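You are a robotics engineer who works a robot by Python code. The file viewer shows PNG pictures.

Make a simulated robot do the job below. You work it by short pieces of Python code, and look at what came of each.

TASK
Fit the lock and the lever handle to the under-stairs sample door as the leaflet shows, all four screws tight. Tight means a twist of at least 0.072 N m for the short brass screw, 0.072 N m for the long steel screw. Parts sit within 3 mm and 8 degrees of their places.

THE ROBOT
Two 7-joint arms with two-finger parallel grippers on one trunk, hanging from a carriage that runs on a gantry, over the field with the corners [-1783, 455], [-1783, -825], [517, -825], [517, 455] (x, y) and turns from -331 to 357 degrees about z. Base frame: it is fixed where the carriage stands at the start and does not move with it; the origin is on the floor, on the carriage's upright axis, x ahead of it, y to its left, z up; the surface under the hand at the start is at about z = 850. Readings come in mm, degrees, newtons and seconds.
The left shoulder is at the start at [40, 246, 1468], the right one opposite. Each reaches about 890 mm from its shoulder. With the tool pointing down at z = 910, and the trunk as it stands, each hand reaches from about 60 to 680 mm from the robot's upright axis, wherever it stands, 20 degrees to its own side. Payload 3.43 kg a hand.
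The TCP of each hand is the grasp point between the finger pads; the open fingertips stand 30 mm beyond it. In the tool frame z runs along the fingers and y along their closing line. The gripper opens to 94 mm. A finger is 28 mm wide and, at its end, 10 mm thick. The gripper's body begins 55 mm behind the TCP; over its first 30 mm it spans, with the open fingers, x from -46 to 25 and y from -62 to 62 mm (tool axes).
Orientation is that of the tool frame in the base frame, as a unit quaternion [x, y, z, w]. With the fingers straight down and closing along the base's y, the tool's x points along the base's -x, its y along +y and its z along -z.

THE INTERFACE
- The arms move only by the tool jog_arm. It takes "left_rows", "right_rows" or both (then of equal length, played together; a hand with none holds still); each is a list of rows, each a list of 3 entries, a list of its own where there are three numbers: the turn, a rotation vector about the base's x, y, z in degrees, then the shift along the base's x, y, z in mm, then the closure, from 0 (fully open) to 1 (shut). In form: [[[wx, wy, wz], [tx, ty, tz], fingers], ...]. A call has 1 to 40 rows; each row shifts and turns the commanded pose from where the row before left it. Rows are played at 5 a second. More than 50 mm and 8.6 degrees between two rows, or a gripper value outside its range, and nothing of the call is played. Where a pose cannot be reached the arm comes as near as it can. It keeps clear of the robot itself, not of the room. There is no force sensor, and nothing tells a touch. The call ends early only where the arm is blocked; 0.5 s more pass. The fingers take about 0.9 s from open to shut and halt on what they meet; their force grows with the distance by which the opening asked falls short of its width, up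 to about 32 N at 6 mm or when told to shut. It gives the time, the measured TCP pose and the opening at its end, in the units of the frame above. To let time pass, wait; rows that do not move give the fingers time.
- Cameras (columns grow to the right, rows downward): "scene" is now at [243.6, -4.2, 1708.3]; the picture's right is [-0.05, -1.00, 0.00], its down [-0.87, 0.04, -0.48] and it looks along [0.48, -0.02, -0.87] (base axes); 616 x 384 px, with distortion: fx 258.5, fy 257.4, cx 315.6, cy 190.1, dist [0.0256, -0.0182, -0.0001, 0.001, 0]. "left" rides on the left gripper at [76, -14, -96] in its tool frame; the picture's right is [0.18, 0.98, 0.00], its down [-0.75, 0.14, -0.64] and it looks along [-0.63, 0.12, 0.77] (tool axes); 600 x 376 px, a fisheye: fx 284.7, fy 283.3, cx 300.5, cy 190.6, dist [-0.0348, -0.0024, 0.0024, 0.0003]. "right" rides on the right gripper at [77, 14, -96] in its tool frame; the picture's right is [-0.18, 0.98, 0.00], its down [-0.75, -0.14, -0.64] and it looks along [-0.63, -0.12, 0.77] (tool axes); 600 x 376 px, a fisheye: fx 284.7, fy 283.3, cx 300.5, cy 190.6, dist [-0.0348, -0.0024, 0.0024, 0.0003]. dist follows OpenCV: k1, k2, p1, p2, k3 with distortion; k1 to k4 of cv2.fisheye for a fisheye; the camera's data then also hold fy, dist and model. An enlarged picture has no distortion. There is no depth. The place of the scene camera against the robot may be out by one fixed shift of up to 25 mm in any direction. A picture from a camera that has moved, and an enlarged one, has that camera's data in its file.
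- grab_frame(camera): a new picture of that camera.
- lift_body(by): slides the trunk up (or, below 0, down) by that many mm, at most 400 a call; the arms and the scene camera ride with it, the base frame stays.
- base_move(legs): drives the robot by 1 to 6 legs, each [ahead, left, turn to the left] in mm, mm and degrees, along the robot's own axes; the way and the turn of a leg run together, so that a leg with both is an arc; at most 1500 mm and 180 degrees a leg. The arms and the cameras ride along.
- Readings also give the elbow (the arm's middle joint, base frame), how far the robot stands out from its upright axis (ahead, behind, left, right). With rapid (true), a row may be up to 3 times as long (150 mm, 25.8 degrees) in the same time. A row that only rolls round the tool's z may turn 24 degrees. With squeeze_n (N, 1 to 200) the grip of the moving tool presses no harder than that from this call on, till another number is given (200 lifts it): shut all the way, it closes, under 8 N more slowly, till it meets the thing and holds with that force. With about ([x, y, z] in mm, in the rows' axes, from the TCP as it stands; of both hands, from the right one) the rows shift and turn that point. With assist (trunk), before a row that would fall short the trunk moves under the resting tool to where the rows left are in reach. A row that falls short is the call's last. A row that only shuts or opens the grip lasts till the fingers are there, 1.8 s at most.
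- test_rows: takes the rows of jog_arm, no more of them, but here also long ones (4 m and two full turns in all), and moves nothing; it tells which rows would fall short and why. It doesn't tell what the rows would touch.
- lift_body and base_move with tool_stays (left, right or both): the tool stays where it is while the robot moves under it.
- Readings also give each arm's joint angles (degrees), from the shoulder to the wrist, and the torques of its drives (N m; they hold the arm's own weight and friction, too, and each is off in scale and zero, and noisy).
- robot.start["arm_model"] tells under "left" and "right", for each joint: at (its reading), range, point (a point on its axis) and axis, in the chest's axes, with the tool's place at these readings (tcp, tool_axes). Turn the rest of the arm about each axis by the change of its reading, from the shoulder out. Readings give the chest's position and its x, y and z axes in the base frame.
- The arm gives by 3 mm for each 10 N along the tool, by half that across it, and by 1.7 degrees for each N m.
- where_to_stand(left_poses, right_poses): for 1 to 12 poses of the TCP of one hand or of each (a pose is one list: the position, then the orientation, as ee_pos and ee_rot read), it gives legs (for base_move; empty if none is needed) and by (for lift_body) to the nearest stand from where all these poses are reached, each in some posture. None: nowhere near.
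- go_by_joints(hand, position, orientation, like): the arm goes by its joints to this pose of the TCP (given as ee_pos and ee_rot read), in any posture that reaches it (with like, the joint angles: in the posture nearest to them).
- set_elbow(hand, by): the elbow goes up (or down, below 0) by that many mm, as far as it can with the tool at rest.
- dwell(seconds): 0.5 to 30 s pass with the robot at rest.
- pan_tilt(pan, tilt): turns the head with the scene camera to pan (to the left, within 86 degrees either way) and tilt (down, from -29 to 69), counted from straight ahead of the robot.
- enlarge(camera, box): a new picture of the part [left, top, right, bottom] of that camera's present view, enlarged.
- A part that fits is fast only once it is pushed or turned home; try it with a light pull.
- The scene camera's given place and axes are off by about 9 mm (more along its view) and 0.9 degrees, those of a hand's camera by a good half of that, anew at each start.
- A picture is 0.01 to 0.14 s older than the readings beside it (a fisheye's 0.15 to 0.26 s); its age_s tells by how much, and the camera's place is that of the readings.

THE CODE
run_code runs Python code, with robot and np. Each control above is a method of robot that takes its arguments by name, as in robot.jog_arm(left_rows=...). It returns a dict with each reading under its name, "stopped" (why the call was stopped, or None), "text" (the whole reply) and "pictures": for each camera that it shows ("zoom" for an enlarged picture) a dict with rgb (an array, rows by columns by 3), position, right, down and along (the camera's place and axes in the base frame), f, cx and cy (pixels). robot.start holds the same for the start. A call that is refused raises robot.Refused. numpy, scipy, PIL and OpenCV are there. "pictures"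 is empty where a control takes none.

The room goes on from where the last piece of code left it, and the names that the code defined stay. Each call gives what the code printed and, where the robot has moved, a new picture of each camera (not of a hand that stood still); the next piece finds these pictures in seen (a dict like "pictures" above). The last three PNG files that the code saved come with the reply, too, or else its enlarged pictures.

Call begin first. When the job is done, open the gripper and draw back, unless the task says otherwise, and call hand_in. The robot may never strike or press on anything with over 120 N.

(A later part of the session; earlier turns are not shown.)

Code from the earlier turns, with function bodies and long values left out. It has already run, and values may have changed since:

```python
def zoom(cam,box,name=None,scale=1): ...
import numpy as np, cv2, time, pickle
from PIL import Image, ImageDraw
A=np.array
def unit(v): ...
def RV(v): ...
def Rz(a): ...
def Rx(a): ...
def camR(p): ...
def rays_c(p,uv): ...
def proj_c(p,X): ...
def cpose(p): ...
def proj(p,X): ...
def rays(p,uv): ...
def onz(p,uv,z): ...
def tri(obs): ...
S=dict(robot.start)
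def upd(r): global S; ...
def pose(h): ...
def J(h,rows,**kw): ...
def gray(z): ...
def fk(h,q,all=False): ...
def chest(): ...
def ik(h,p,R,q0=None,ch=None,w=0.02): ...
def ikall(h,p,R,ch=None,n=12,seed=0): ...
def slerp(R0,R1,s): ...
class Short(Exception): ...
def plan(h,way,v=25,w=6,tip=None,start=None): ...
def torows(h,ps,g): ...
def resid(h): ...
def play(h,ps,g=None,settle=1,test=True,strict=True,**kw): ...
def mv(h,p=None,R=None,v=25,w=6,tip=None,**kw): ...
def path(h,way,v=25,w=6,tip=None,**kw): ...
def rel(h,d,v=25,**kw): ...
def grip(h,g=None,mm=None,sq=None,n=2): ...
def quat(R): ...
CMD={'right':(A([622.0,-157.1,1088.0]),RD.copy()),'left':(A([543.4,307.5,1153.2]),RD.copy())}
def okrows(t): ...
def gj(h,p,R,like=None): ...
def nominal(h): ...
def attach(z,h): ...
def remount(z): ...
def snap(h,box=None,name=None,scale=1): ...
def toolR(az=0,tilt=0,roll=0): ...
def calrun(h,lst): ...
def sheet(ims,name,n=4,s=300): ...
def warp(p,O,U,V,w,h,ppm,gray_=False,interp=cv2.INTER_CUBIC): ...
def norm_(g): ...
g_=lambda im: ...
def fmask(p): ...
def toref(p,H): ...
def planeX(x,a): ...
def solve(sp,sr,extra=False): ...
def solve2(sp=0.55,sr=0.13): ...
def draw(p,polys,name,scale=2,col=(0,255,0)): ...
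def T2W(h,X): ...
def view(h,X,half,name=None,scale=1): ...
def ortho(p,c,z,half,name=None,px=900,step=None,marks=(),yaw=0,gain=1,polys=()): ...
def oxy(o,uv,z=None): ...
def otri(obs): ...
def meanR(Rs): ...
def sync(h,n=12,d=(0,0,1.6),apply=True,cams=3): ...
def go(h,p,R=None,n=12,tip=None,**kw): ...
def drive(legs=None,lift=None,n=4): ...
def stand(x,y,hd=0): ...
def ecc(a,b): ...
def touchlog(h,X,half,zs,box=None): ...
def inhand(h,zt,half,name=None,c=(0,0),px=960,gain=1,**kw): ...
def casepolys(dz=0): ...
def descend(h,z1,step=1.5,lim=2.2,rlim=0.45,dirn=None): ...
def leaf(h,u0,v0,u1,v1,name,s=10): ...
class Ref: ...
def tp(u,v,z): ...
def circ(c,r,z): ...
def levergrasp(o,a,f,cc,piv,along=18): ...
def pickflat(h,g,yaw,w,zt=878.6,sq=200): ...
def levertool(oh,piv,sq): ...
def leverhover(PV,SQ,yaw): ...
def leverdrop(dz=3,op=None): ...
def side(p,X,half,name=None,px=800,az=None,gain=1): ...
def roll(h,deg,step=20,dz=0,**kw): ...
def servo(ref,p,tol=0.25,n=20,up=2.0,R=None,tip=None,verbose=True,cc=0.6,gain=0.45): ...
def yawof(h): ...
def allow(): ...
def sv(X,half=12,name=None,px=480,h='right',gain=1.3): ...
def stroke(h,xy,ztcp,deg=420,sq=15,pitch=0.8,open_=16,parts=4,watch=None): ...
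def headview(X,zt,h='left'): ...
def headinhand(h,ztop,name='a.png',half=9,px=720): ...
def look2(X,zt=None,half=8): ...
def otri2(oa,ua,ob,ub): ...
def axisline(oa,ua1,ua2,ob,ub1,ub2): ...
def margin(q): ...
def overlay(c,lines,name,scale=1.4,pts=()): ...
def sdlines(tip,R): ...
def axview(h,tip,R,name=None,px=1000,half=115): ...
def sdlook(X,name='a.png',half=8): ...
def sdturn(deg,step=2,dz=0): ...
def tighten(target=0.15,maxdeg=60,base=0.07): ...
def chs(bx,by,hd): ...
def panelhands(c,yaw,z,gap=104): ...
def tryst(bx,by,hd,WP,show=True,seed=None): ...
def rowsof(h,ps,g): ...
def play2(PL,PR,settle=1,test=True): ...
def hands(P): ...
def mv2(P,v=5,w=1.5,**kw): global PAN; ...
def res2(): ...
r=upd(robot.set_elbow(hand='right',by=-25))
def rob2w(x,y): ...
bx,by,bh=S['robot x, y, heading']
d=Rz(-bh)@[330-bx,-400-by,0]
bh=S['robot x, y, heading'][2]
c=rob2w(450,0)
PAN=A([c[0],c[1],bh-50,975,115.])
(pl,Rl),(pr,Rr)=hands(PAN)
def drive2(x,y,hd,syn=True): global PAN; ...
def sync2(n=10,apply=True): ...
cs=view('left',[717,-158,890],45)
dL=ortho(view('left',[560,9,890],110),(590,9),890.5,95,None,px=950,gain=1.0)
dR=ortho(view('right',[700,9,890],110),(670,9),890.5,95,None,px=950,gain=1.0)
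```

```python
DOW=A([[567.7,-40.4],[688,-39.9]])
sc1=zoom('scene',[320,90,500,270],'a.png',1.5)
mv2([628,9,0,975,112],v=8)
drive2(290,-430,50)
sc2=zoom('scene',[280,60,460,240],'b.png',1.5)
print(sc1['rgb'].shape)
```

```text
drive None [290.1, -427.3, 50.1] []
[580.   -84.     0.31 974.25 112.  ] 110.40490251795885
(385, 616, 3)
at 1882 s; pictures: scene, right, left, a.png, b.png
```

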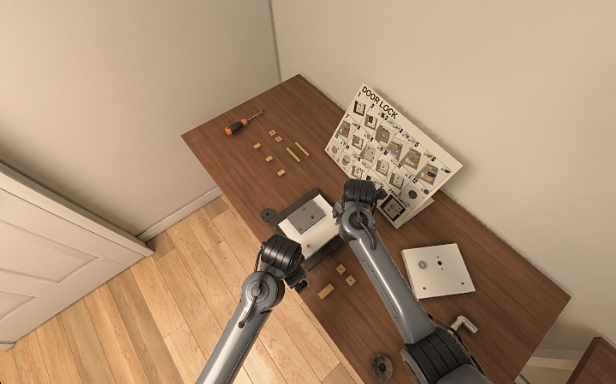

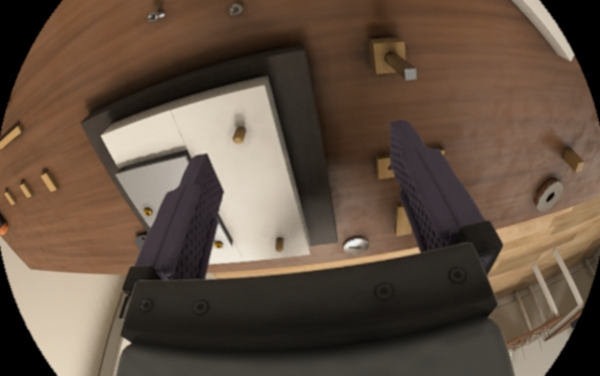

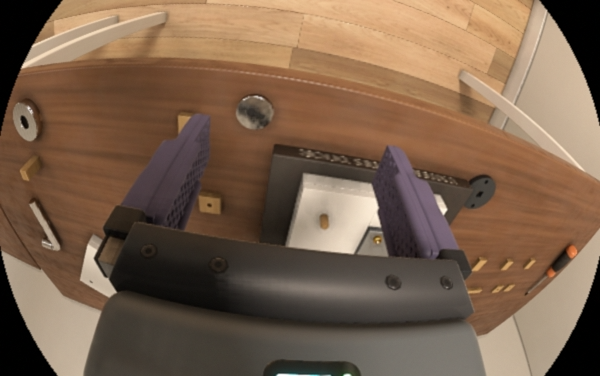

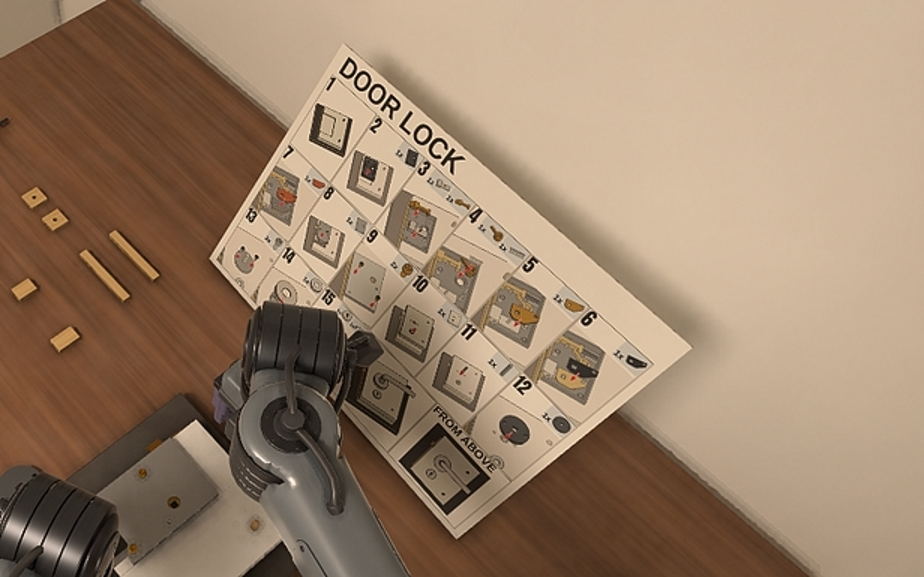

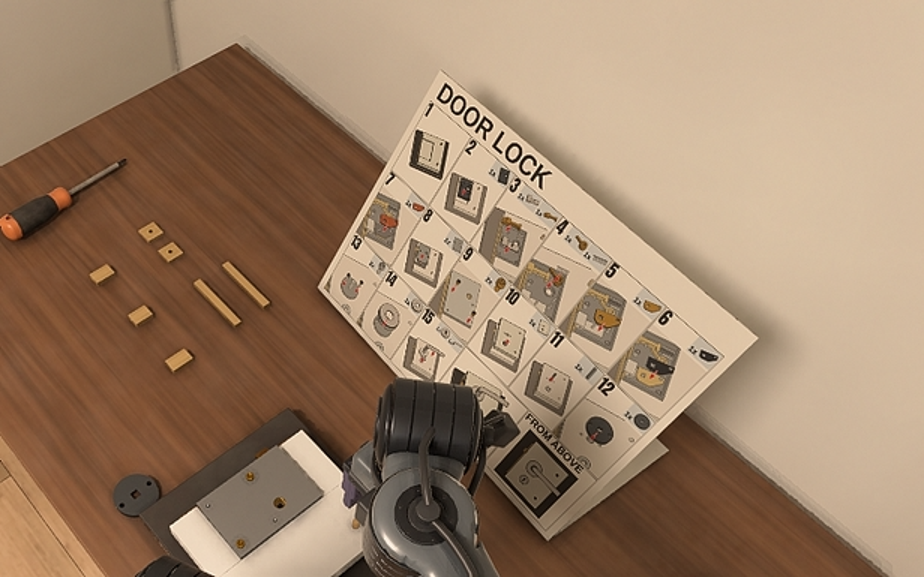

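```python
def ray_(p,uv):
    return A(p['position'],float), unit(A(p['along'])+A(p['right'])*(uv[0]-p['cx'])/p['f']+A(p['down'])*(uv[1]-p['cy'])/p['f'])
def tri_(pa,ua,pb,ub):
    Ca,da=ray_(pa,ua); Cb,db=ray_(pb,ub); t=np.linalg.lstsq(np.c_[da,-db],Cb-Ca,rcond=None)[0]; return (Ca+t[0]*da+Cb+t[1]*db)/2
k=1/1.5
for ua,ub in [((692,347),(758,338)),((345,43),(441,70)),((457,538),(549,540)),((209,260),(318,288))]:
    print(tri_(sc1,A(ua)*k,sc2,A(ub)*k))
print(onz(sc1,A((457,538))*k,850),onz(sc1,A((209,260))*k,850))
drive2(290,-430,17.5); drive2(409,-485,17.5)
print(sync2(8))
```

```text
[1013.99 -196.85 1101.27]
[1049.99  227.12 1091.91]
[ 859.88 -188.93  841.9 ]
[888.39 231.59 837.92]
[ 856.26 -188.5   850.  ] [882.27 226.48 850.  ]
drive None [297.6, -433.1, 17.6] []
[ 720.1  -295.15  -32.6   975.45  112.  ] 111.46198903662179
drive None [405.8, -484.6, 17.3] []
[ 834.1  -348.6   -32.62  974.35  112.  ] 111.12917033794504
(array([[ 1.  , -0.93,  0.26],
       [-0.27, -0.52,  0.81]]), array([[ 0.2 , -0.13, -0.16],
       [ 0.17,  0.19, -0.16]]))
at 1890 s; pictures: scene, right, left
```

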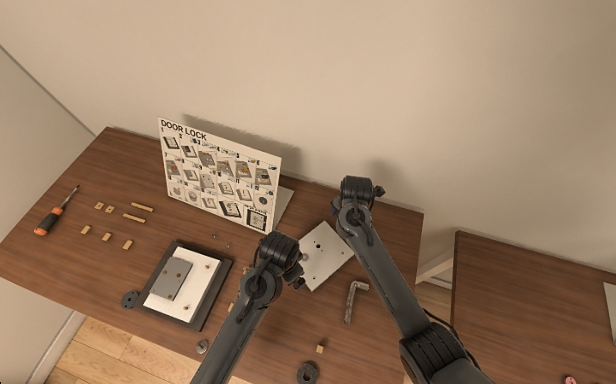

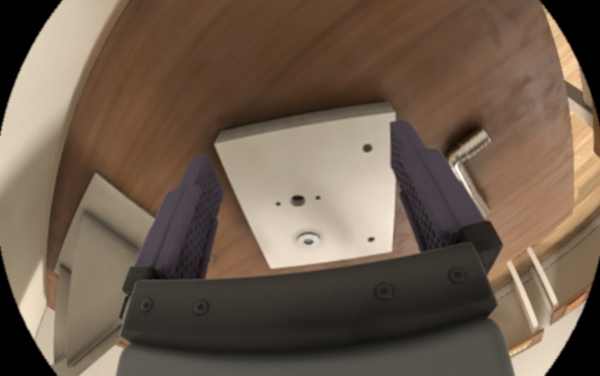

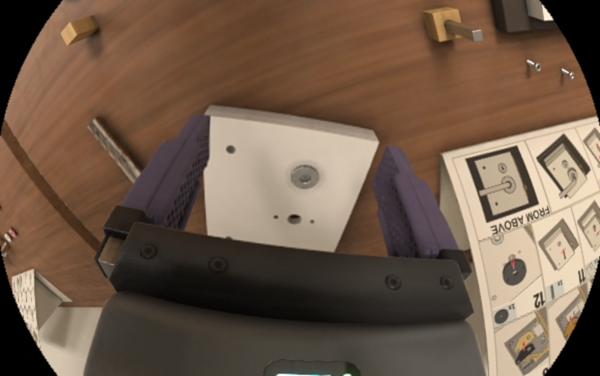

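```python
grip('left',mm=44,n=2); grip('right',mm=44,n=2)
mv2([837.2,-349.9,-32.63,915,112],v=8); print(sync2(10)); mv2([837.2,-349.9,-32.63,900,112],v=4); mv2([837.2,-349.9,-32.63,884,112],v=3)
print(res2())
def panview(ztop,c=None,yaw=None,half=85,px=850,polys=()):
    c=PAN[:2] if c is None else A(c); yaw=PAN[2] if yaw is None else yaw; e=(Rz(yaw)@[1,0,0])[:2]; out=[]
    for h,sg in [('left',-1),('right',1)]:
        X=c+sg*85*e; out.append(ortho(view(h,[X[0],X[1],ztop],115),c+sg*70*e,ztop,half,None,px=px,yaw=yaw,polys=polys))
    return out
def panrect(c,yaw,z,hx=90,hy=74.1):
    return A([A([c[0],c[1],z])+Rz(yaw)@[a*hx,b*hy,0] for a,b in [(1,1),(1,-1),(-1,-1),(-1,1),(1,1)]])
pv=panview(872,polys=[panrect(PAN,PAN[2],872),panrect(PAN,PAN[2],850)])
Image.fromarray(pv[0]['rgb']).save('a.png'); Image.fromarray(pv[1]['rgb']).save('b.png')
```

```text
(array([[-0.6 , -0.29,  0.75],
       [-0.1 , -0.32, -0.51]]), array([[ 0.2 , -0.13, -0.14],
       [ 0.15,  0.19, -0.14]]))
(array([ 0.8,  0.3, -1. ,  1. ,  0. , -1.5]), array([-0.33, -0.1 ,  0.11, -0.27, -0.32,  0.36]))
at 1904 s; pictures: scene, right, left, a.png, b.png
```

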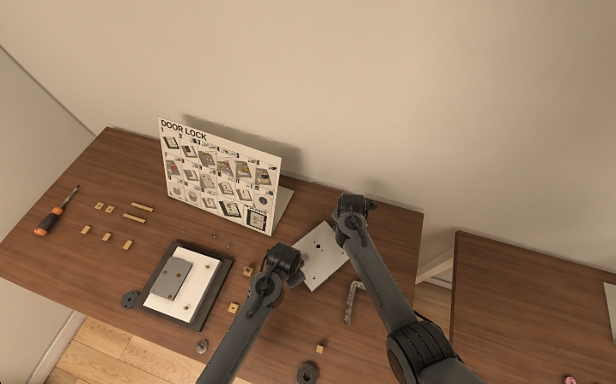

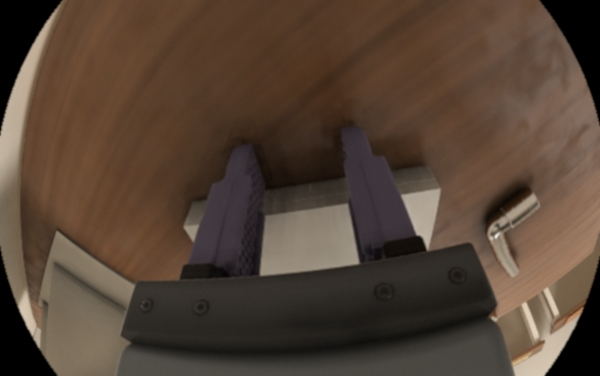

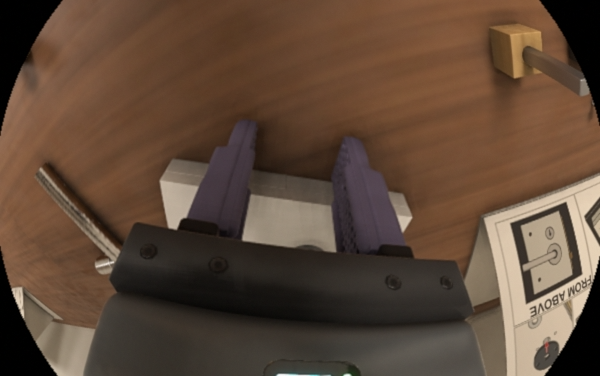

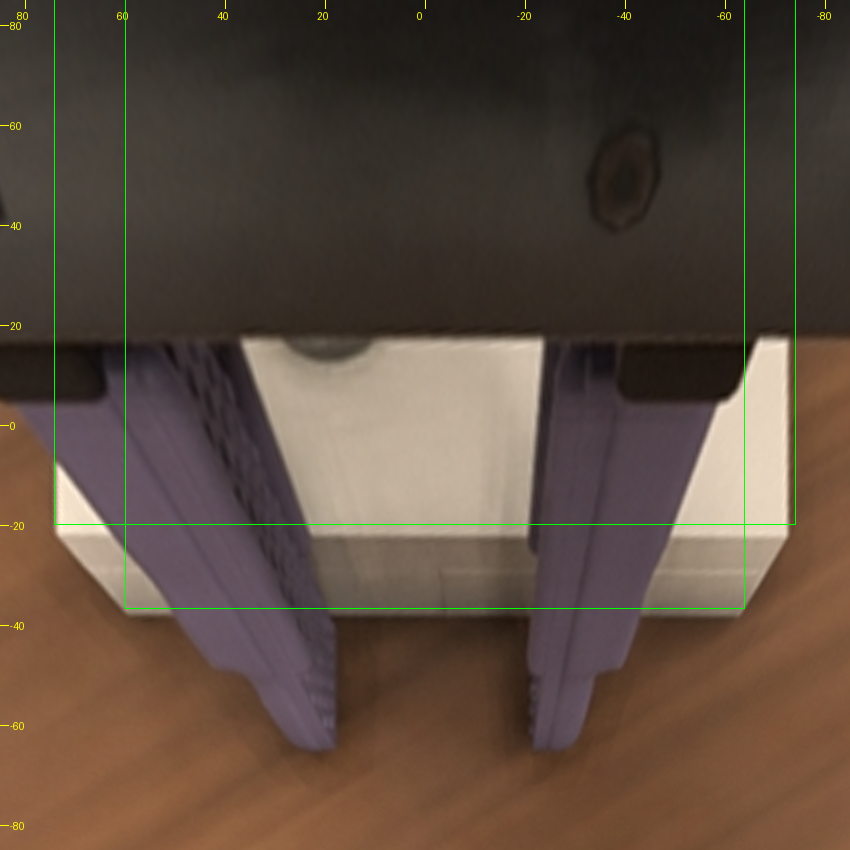

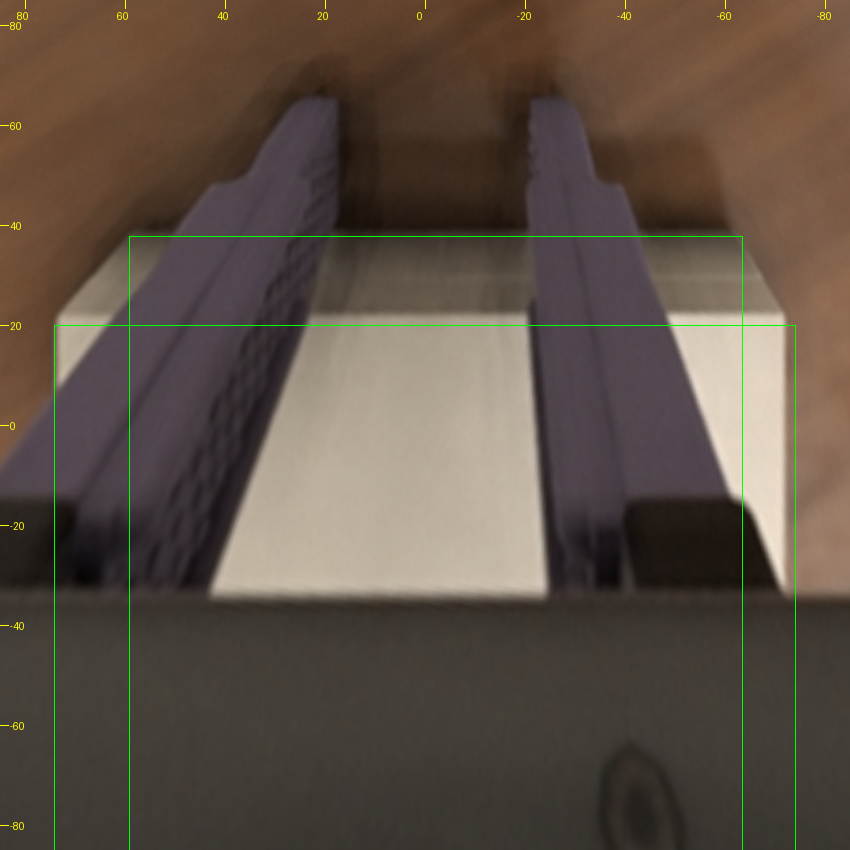

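```python
def Jpos(h):
    q=A(S[h+'_joint angles']); Rc=chest()[1]; p0=fk(h,q)[0]; J=[]
    for i in range(7):
        dq=q.copy(); dq[i]+=0.01; J.append(Rc@(fk(h,dq)[0]-p0)/np.radians(0.01)/1000)
    return A(J)
def tq2(): return {h:A(S[h+'_joint torques']) for h in ['left','right']}
def force2(t0):
    out=[]
    for h in ['left','right']:
        F=np.linalg.lstsq(Jpos(h),A(S[h+'_joint torques'])-t0[h],rcond=None)[0]; out+=list(Rz(-PAN[2])@F)
    return A(out).round(1)
def gapnow(): return round(float((pose('right')[0]-pose('left')[0])@(Rz(PAN[2])@[1,0,0])/2),1)
c=A([837.2,-349.9,0])+Rz(-32.63)@[-0.35,0.7,0]
mv2([c[0],c[1],-32.63,882.5,108],v=1.5,test=False); t0=tq2(); print(gapnow(),res2())
for g in [106.5,105.5,104.5,103.5,102.5,101.5]:
    mv2([c[0],c[1],-32.63,882.5,g],v=1,test=False); print(g,gapnow(),force2(t0),*res2())
```

```text
107.4 (array([ 1. ,  0.3, -0.7, -0.2, -0.8,  1.8]), array([-0.33, -0.1 ,  0.11, -0.27, -0.32,  0.36]))
106.5 106.5 [ 1.3  0.3 -0.6  0.4  1.7 -1.6] [ 0.7  1.  -0.8  0.6 -0.5  0. ] [-0.33 -0.1   0.11 -0.27 -0.32  0.36]
105.5 105.8 [-2.  -0.8  1.5  0.1  0.6 -0.5] [-0.5  0.9 -0.8  0.1  0.3 -0.7] [-0.33 -0.1   0.11 -0.27 -0.32  0.36]
104.5 104.5 [-2.  -2.3  4.5  0.3  2.1 -1.1] [ 0.1  0.9 -0.7  0.1 -0.3 -0.8] [-0.33 -0.1   0.11 -0.27 -0.32  0.36]
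103.5 104.1 [ 0.7 -1.6  2.6 -1.8 -0.2 -0.5] [ 0.  -0.2 -1.3  1.2 -0.9 -0.5] [-0.33 -0.1   0.22 -0.12 -0.39  0.22]
102.5 104.5 [ 3.7 -0.5  2.8 -3.4 -1.3  1.1] [-1.1 -0.3 -1.2  2.8 -0.7  1.3] [-0.36  0.01  0.22 -0.12 -0.39  0.22]
101.5 104.4 [ 6.3 -1.4  3.5 -6.6 -2.1  1.4] [-1.9 -0.3 -1.2  3.8 -1.   1.4] [-0.32  0.27  0.11 -0.12 -0.39  0.11]
at 1908 s; pictures: scene, right, left
```

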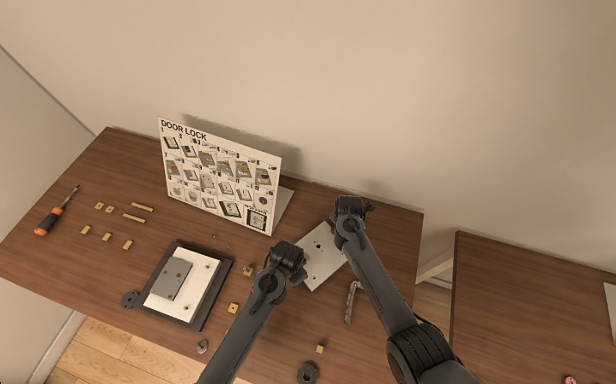

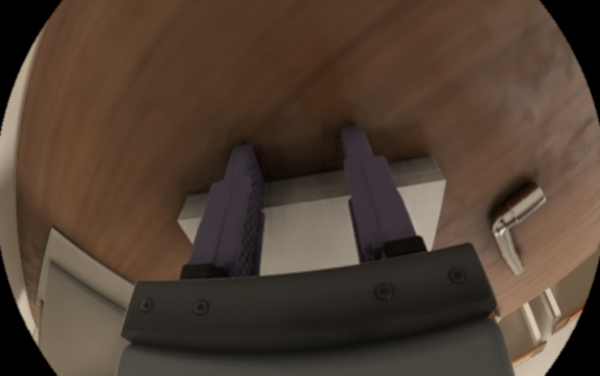

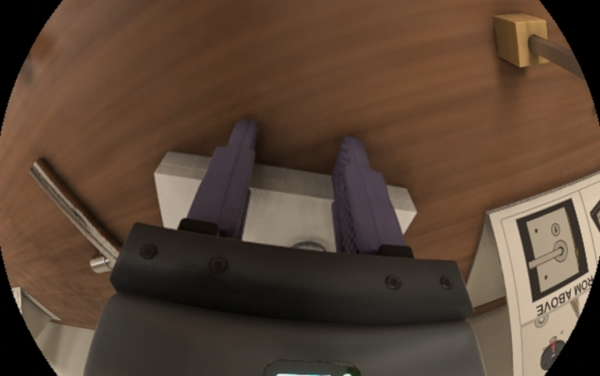

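```python
for g in [100.5,99.5,98.5]:
    mv2([c[0],c[1],-32.63,882.5,g],v=1,test=False); print(g,gapnow(),force2(t0),*res2())
def edgeview(half=80,px=800,z=None):
    """each camera's view, rectified on the panel's short edge face"""
    out=[]; e=Rz(PAN[2])@[1,0,0]; z=PAN[3]-25 if z is None else z
    for h,sg in [('left',-1),('right',1)]:
        X=A([PAN[0],PAN[1],z])+sg*90.4*e; s=side(view(h,X,105),X,half,None,px,az=PAN[2]+(0 if sg<0 else 180),gain=1.2); out.append(s)
    return out
def crop(s,a=0.28,b=0.72): n=s['rgb'].shape[0]; return s['rgb'][int(a*n):int(b*n)]
e0=edgeview()
mv2([c[0],c[1],-32.63,887,98.5],v=1,test=False); print(gapnow(),force2(t0),*res2())
e1=edgeview()
Image.fromarray(np.vstack([np.hstack([crop(s) for s in e]) for e in (e0,e1)])).save('a.png')
```

```text
100.5 104.4 [11.  -1.4 -2.4 -8.4  0.8 -0.4] [-2.9 -0.3 -1.2  4.8 -1.   1.5] [-0.43  0.23  0.22  0.24 -0.41  0.11]
99.5 104.3 [ 10.6  -1.3   0.8 -10.1  -0.7  -1.5] [-3.9 -0.3 -1.2  5.7 -0.9  1.5] [-0.35  0.38  0.22  0.16 -0.55  0.22]
98.5 104.3 [11.9  0.4 -3.2 -9.7  0.  -2.1] [-4.9 -0.3 -1.2  6.7 -0.9  1.5] [-0.49  0.45  0.11  0.16 -0.55  0.22]
103.2 [ 13.3  -1.3   2.2 -12.1  -1.3   1.6] [-3.7  0.9 -2.7  5.7  0.3  1.1] [-0.27  0.52  0.11  0.12 -0.8   0.11]
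at 1911 s; pictures: scene, right, a.png
```

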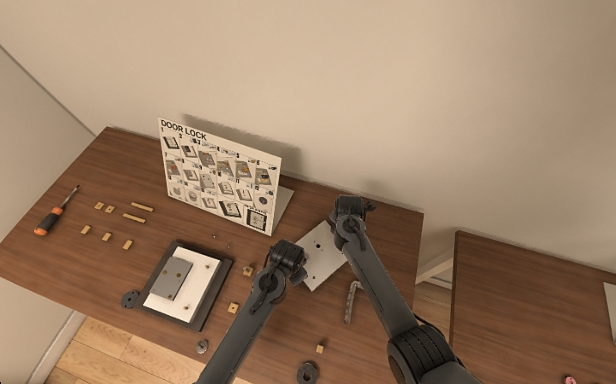

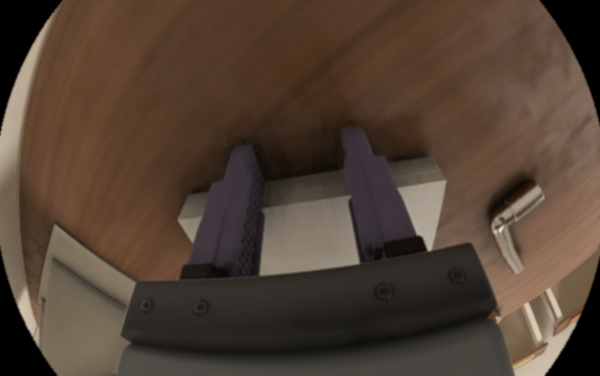

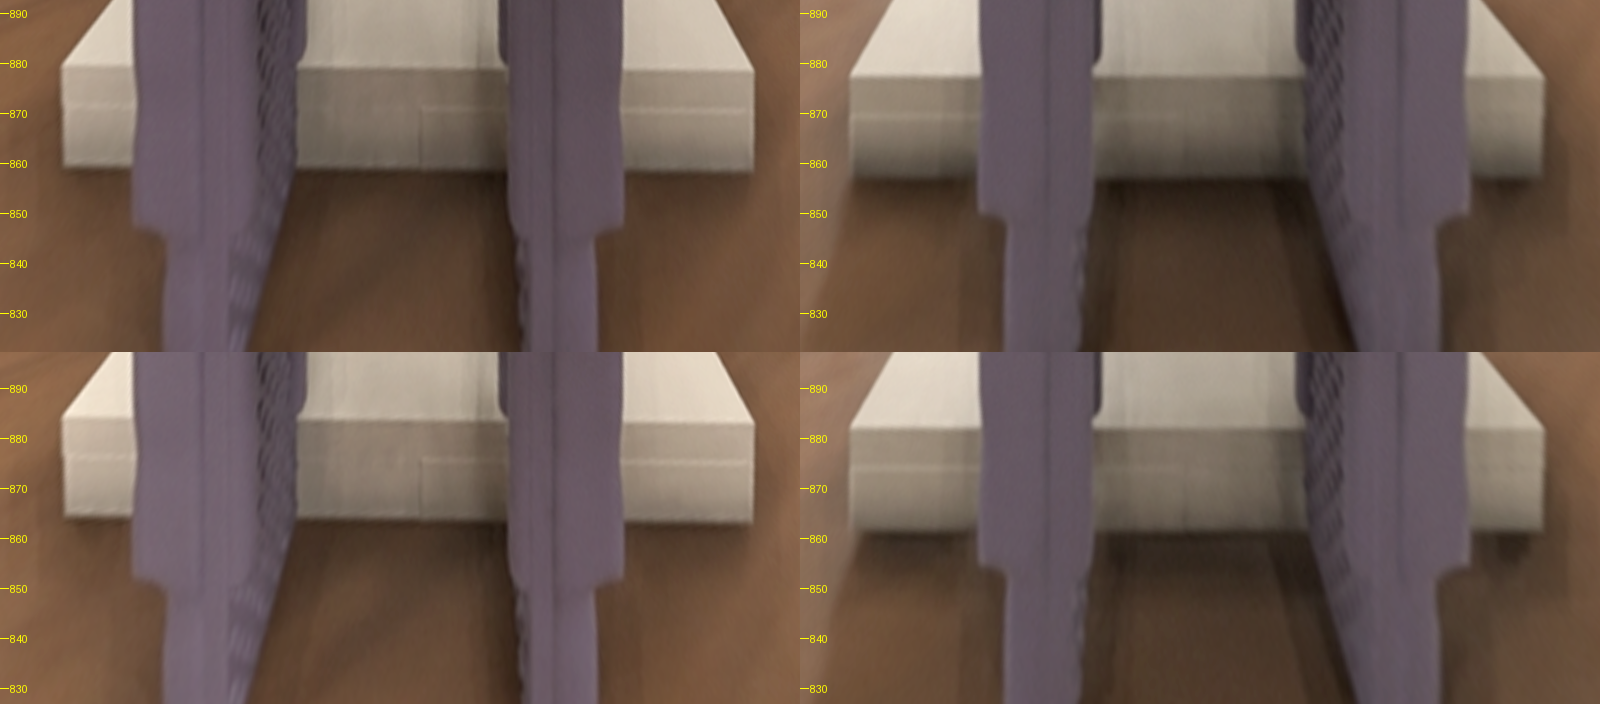

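```python
mv2([c[0],c[1],-32.63,888,97],v=1,test=False); print(gapnow(),force2(t0),*res2())
e0=edgeview()
r=upd(robot.base_move(legs=[[-8.0,0,0]])); print(r['text'].split('\n')[0],r['stopped'],r['robot x, y, heading'],gapnow(),force2(t0))
def repan():
    global PAN
    (pl,Rl),(pr,Rr)=pose('left'),pose('right'); cc=(pl+pr)/2; d=pr-pl
    PAN=A([cc[0],cc[1],np.degrees(np.arctan2(d[1],d[0])),cc[2],PAN[4]]); CMD['left'],CMD['right']=hands(PAN); return PAN
print(repan())
e1=edgeview()
mv2(PAN+[0,0,0,1,0],v=1,test=False); print(gapnow(),force2(t0),*res2())
mv2(PAN+[0,0,0,0,0],v=1,test=False); print(gapnow(),force2(t0),*res2())
e2=edgeview()
Image.fromarray(np.vstack([np.hstack([crop(s) for s in e]) for e in (e0,e1,e2)])).save('a.png')
```

```text
102.5 [ 17.6  -1.2   4.2 -15.2  -2.9   3.1] [-4.7  0.7 -3.8  6.2 -0.2  0.5] [-0.34  0.74  0.22  0.26 -0.88  0.11]
time: 1912.5 None [399.5, -483.3, 17.5] 104.1 [ 17.3  -1.2   1.8 -14.5  -0.6   0.7]
[ 830.4  -351.35  -32.78  886.     97.  ]
104.6 [ 15.3  -0.9   2.1 -14.2  -1.9   2. ] [-7.5 -1.  -2.3  7.7  0.5  1.4] [-0.34  0.74  0.37  0.26 -0.88  0.26]
104.6 [ 15.6  -1.3   2.  -13.8  -0.9   1.2] [-7.6 -1.  -2.4  7.6  0.5  1.3] [-0.34  0.74  0.37  0.26 -0.88  0.26]
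at 1914 s; pictures: scene, right, left, a.png
```

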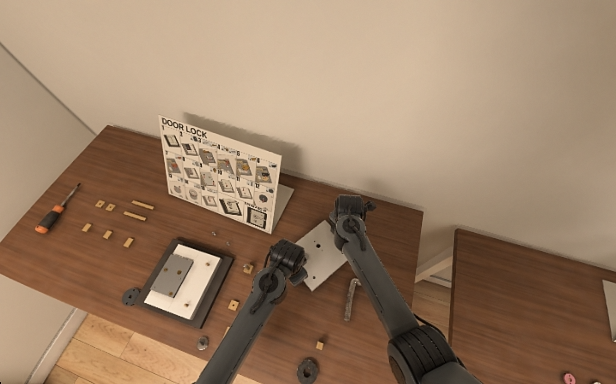

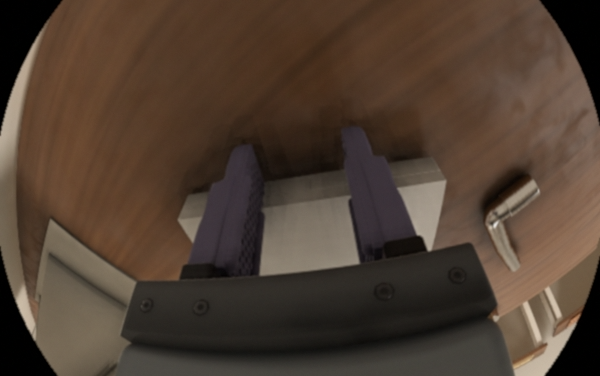

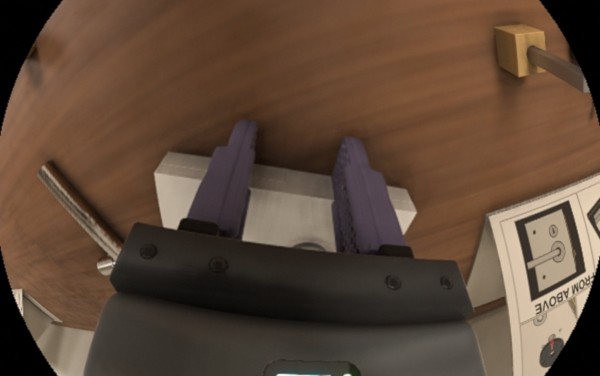

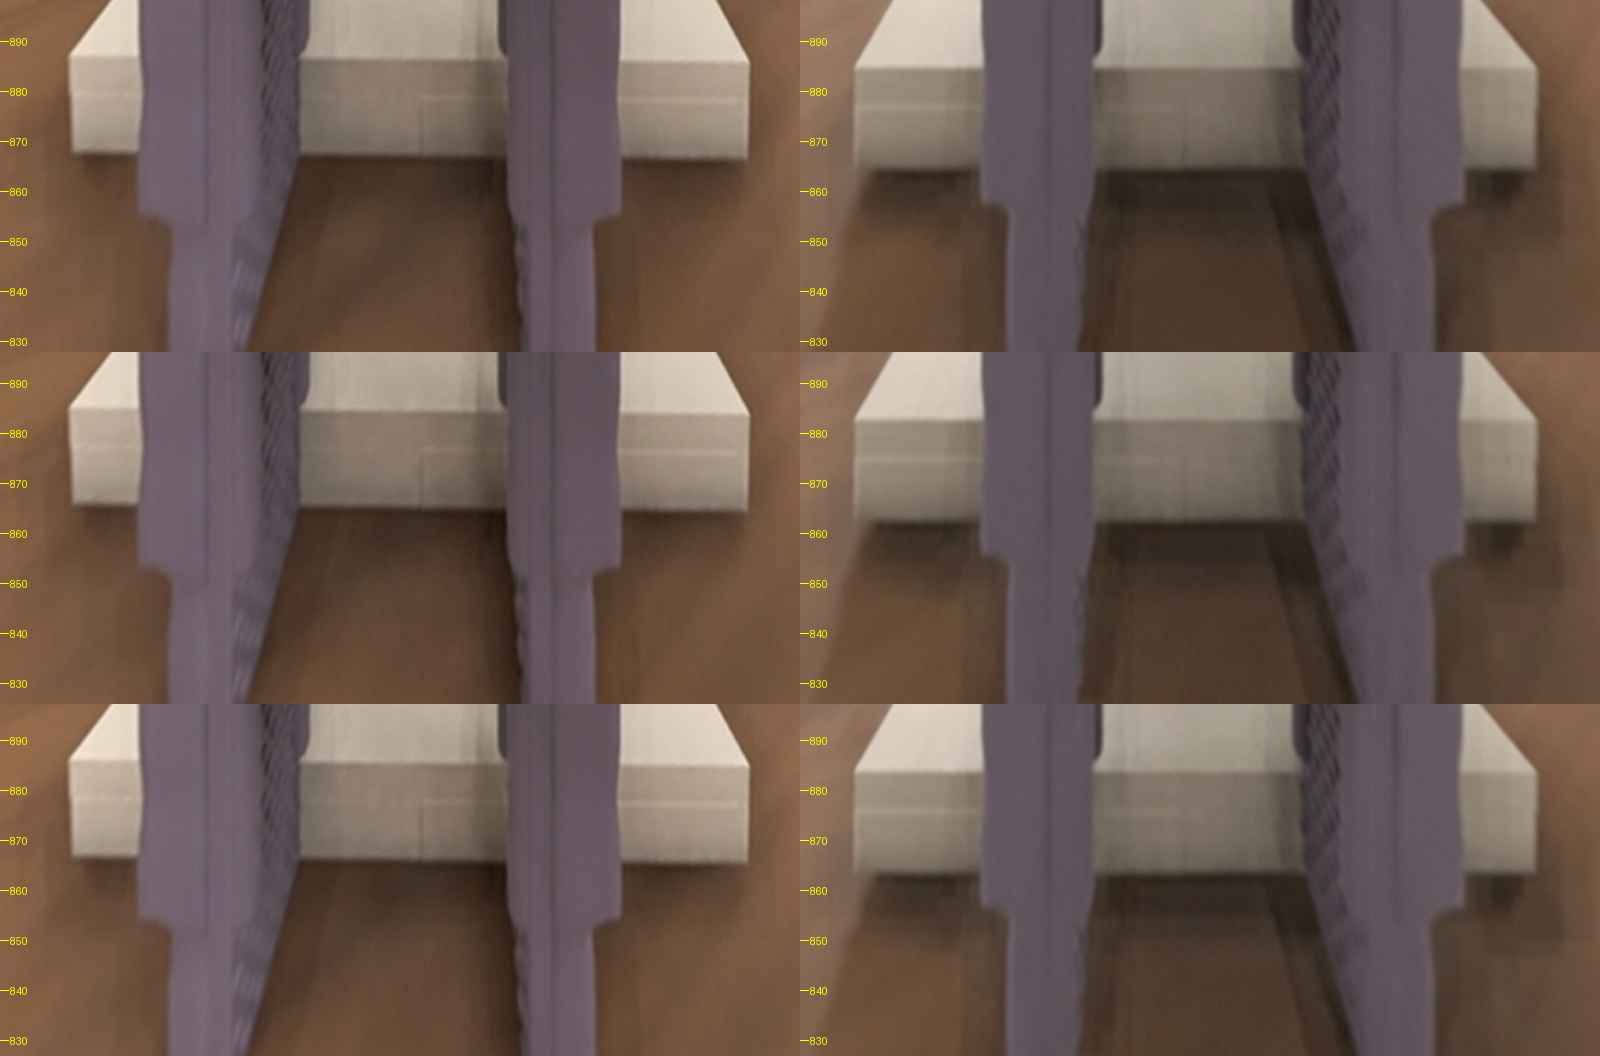

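```python
def forcenow():
    """clamp force from the arms' give, about 2.1 N per mm"""
    return round(gapnow()-PAN[4],1)
for z in [895,905,920,935,950,966]:
    P=PAN.copy(); P[3]=z; mv2(P,v=3); print(z,forcenow(),force2(t0),*res2())
e1=edgeview()
Image.fromarray(np.vstack([np.hstack([crop(s) for s in e]) for e in (e2,e1)])).save('a.png')
```

```text
895 7.2 [ 16.5  -2.2   6.2 -15.9  -2.1   2.4] [-6.8  0.5 -1.4  7.5 -0.5  2.2] [-0.37  0.85  0.48  0.26 -0.88  0.37]
905 6.9 [ 18.1  -3.1   4.6 -15.9  -3.7   3.2] [-5.8 -1.1 -1.2  7.9 -0.4  1. ] [-0.37  0.85  0.37  0.26 -0.88  0.26]
920 6.0 [ 19.2  -1.6   3.7 -16.5  -2.6   2.9] [-5.8 -1.1 -2.2  6.2  0.8  1.9] [-0.37  0.85  0.37  0.26 -0.88  0.15]
935 6.8 [ 18.5  -1.2   4.3 -16.8  -3.8   2.5] [-5.5 -1.  -1.7  8.1  0.4  3.3] [-0.4   0.96  0.15  0.21 -1.13  0.01]
950 6.4 [ 17.7  -2.1   3.9 -15.7  -3.4   2.7] [-6.3 -0.8  0.   6.6 -0.7  3.3] [-0.45  0.7   0.26  0.26 -0.88  0.15]
966 6.2 [ 18.9  -1.7   5.6 -15.6  -2.6   2.4] [-5.2 -1.1 -1.   7.2  0.1  2.6] [-0.51  0.92  0.15  0.18 -1.02  0.01]
at 1922 s; pictures: scene, right, left, a.png
```

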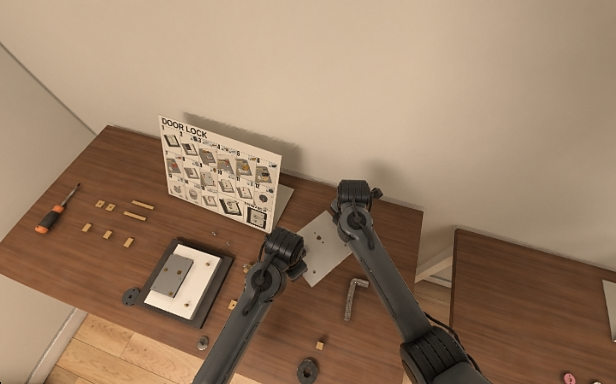

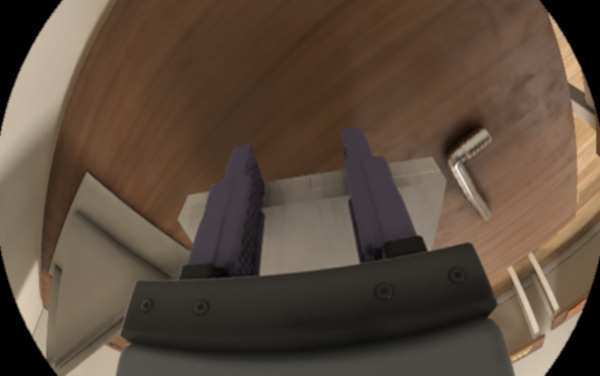

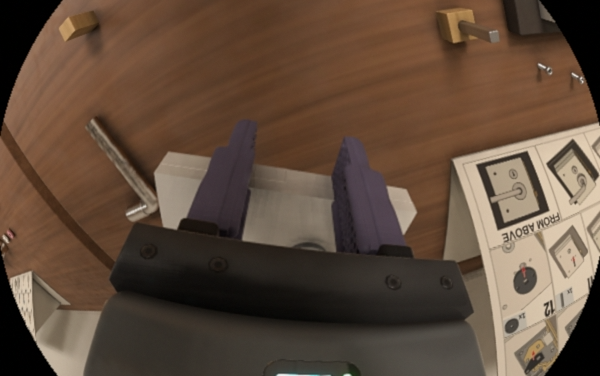

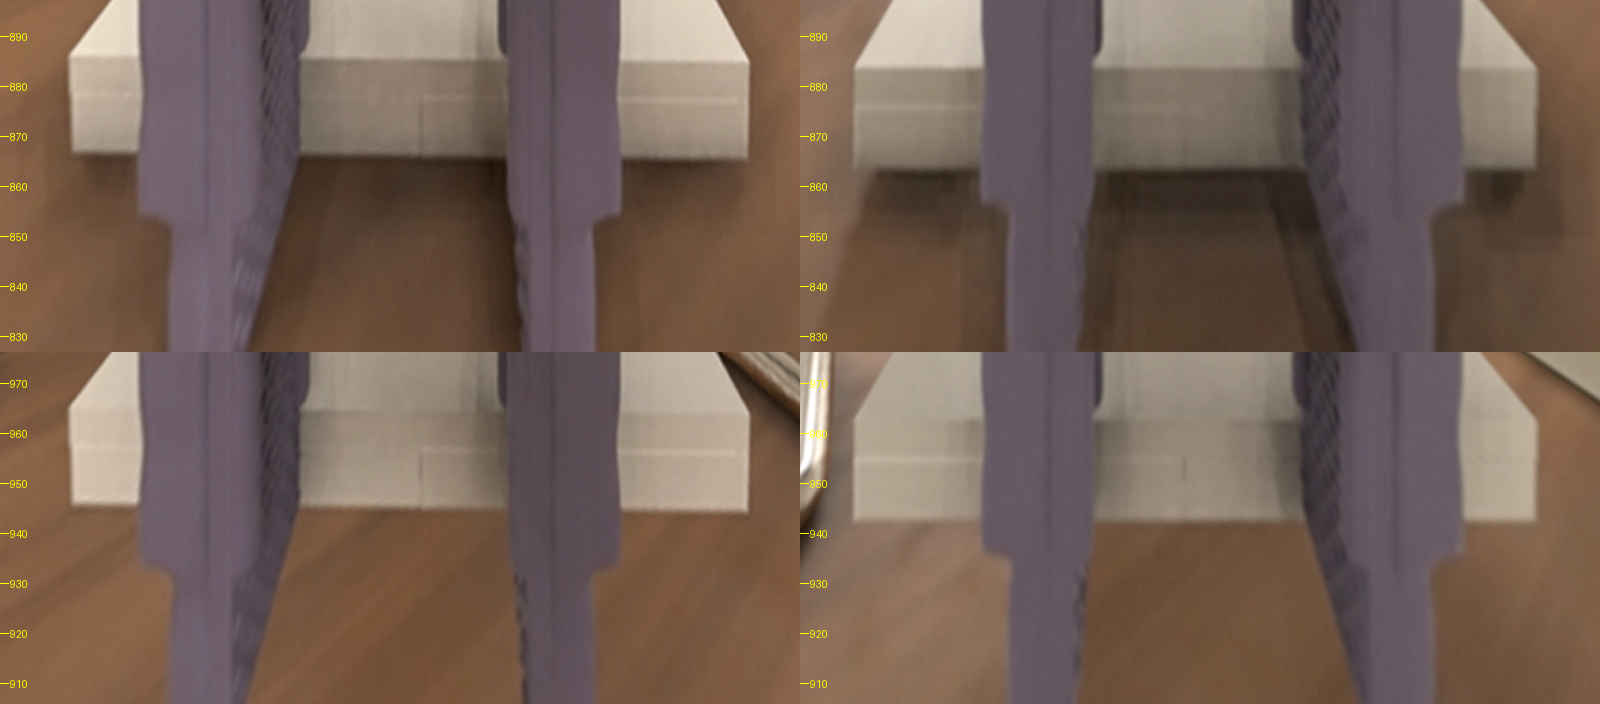

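```python
for tgt in [(300,-430,17.5),(300,-430,34),(300,-430,50.1),(339,-336,50.1)]:
    drive2(*tgt); print(forcenow(),force2(t0))
    assert forcenow()>4
e1=edgeview()
Image.fromarray(np.vstack([np.hstack([crop(s) for s in e]) for e in (e2,e1)])).save('a.png')
```

```text
drive None [299.2, -437.3, 17.5] []
[ 729.95 -300.75  -32.88  965.9    97.  ] 104.38081720316242
7.4 [ 18.9  -2.3   4.4 -15.9  -4.2   3.5]
drive None [298.6, -421.9, 33.8] []
[ 675.9  -176.75  -17.2   967.25   97.  ] 103.65078388512072
6.6 [ 20.8  -0.7   2.1 -16.   -4.1   3.5]
drive None [300.4, -434.2, 50.3] []
[592.85 -89.9   -0.17 966.55  97.  ] 103.96198824570449
7.0 [ 17.5  -1.7   6.1 -16.2  -3.8   3.3]
drive None [341.5, -335.0, 50.5] []
[630.7    8.35   0.14 966.25  97.  ] 103.43174077622405
6.4 [ 17.3  -0.6   5.3 -16.2  -4.3   3.7]
at 1939 s; pictures: scene, right, left, a.png
```

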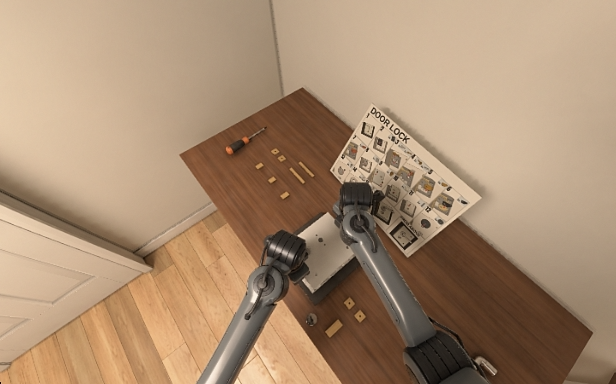

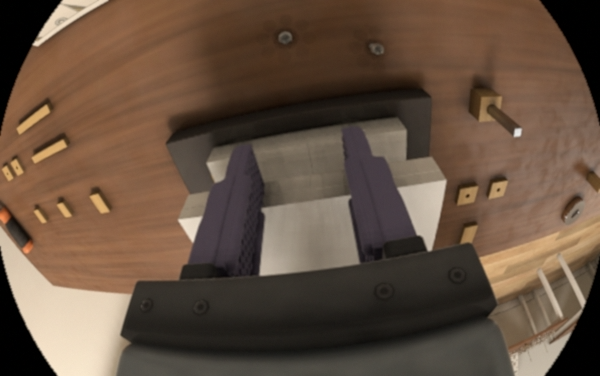

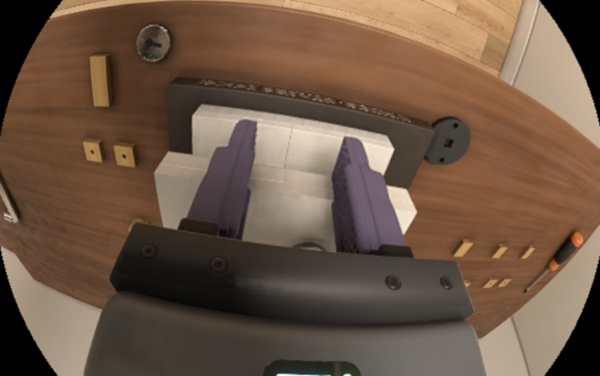

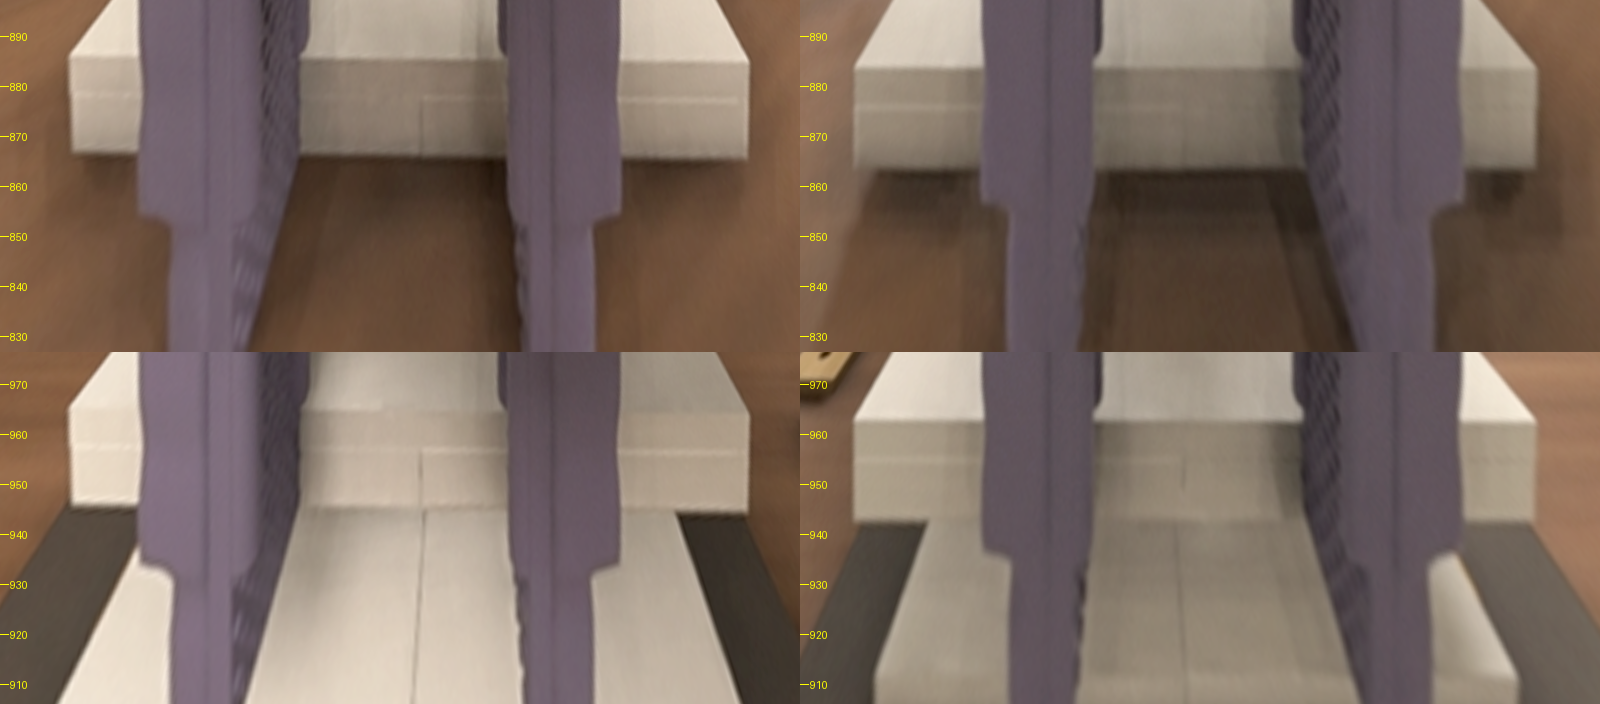

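```python
mv2([628,8.7,0.1,944,97],v=2); print(forcenow(),*res2())
def truecam(f,*a,**k):
    keep=dict(CMD)
    for h in CMD: CMD[h]=pose(h)
    try: return f(*a,**k)
    finally: CMD.update(keep)
def endviews(name='a.png'):
    out=[]
    for h,x,az in [('left',537.7,0),('right',717.8,180)]:
        X=A([x,8.7,900]); cpic=view(h,X,110); s=side(cpic,X,85,None,1360,az=az,gain=1.0); out.append(s)
    Image.fromarray(np.vstack([s['rgb'][340:1020] for s in out])).save(name); return out
ev=truecam(endviews)
```

```text
6.2 [-5.5  0.4 -2.7  6.9 -1.5  0.7] [-0.34  0.8  -0.1   0.23 -1.03 -0.1 ]
at 1942 s; pictures: scene, right, left, a.png
```

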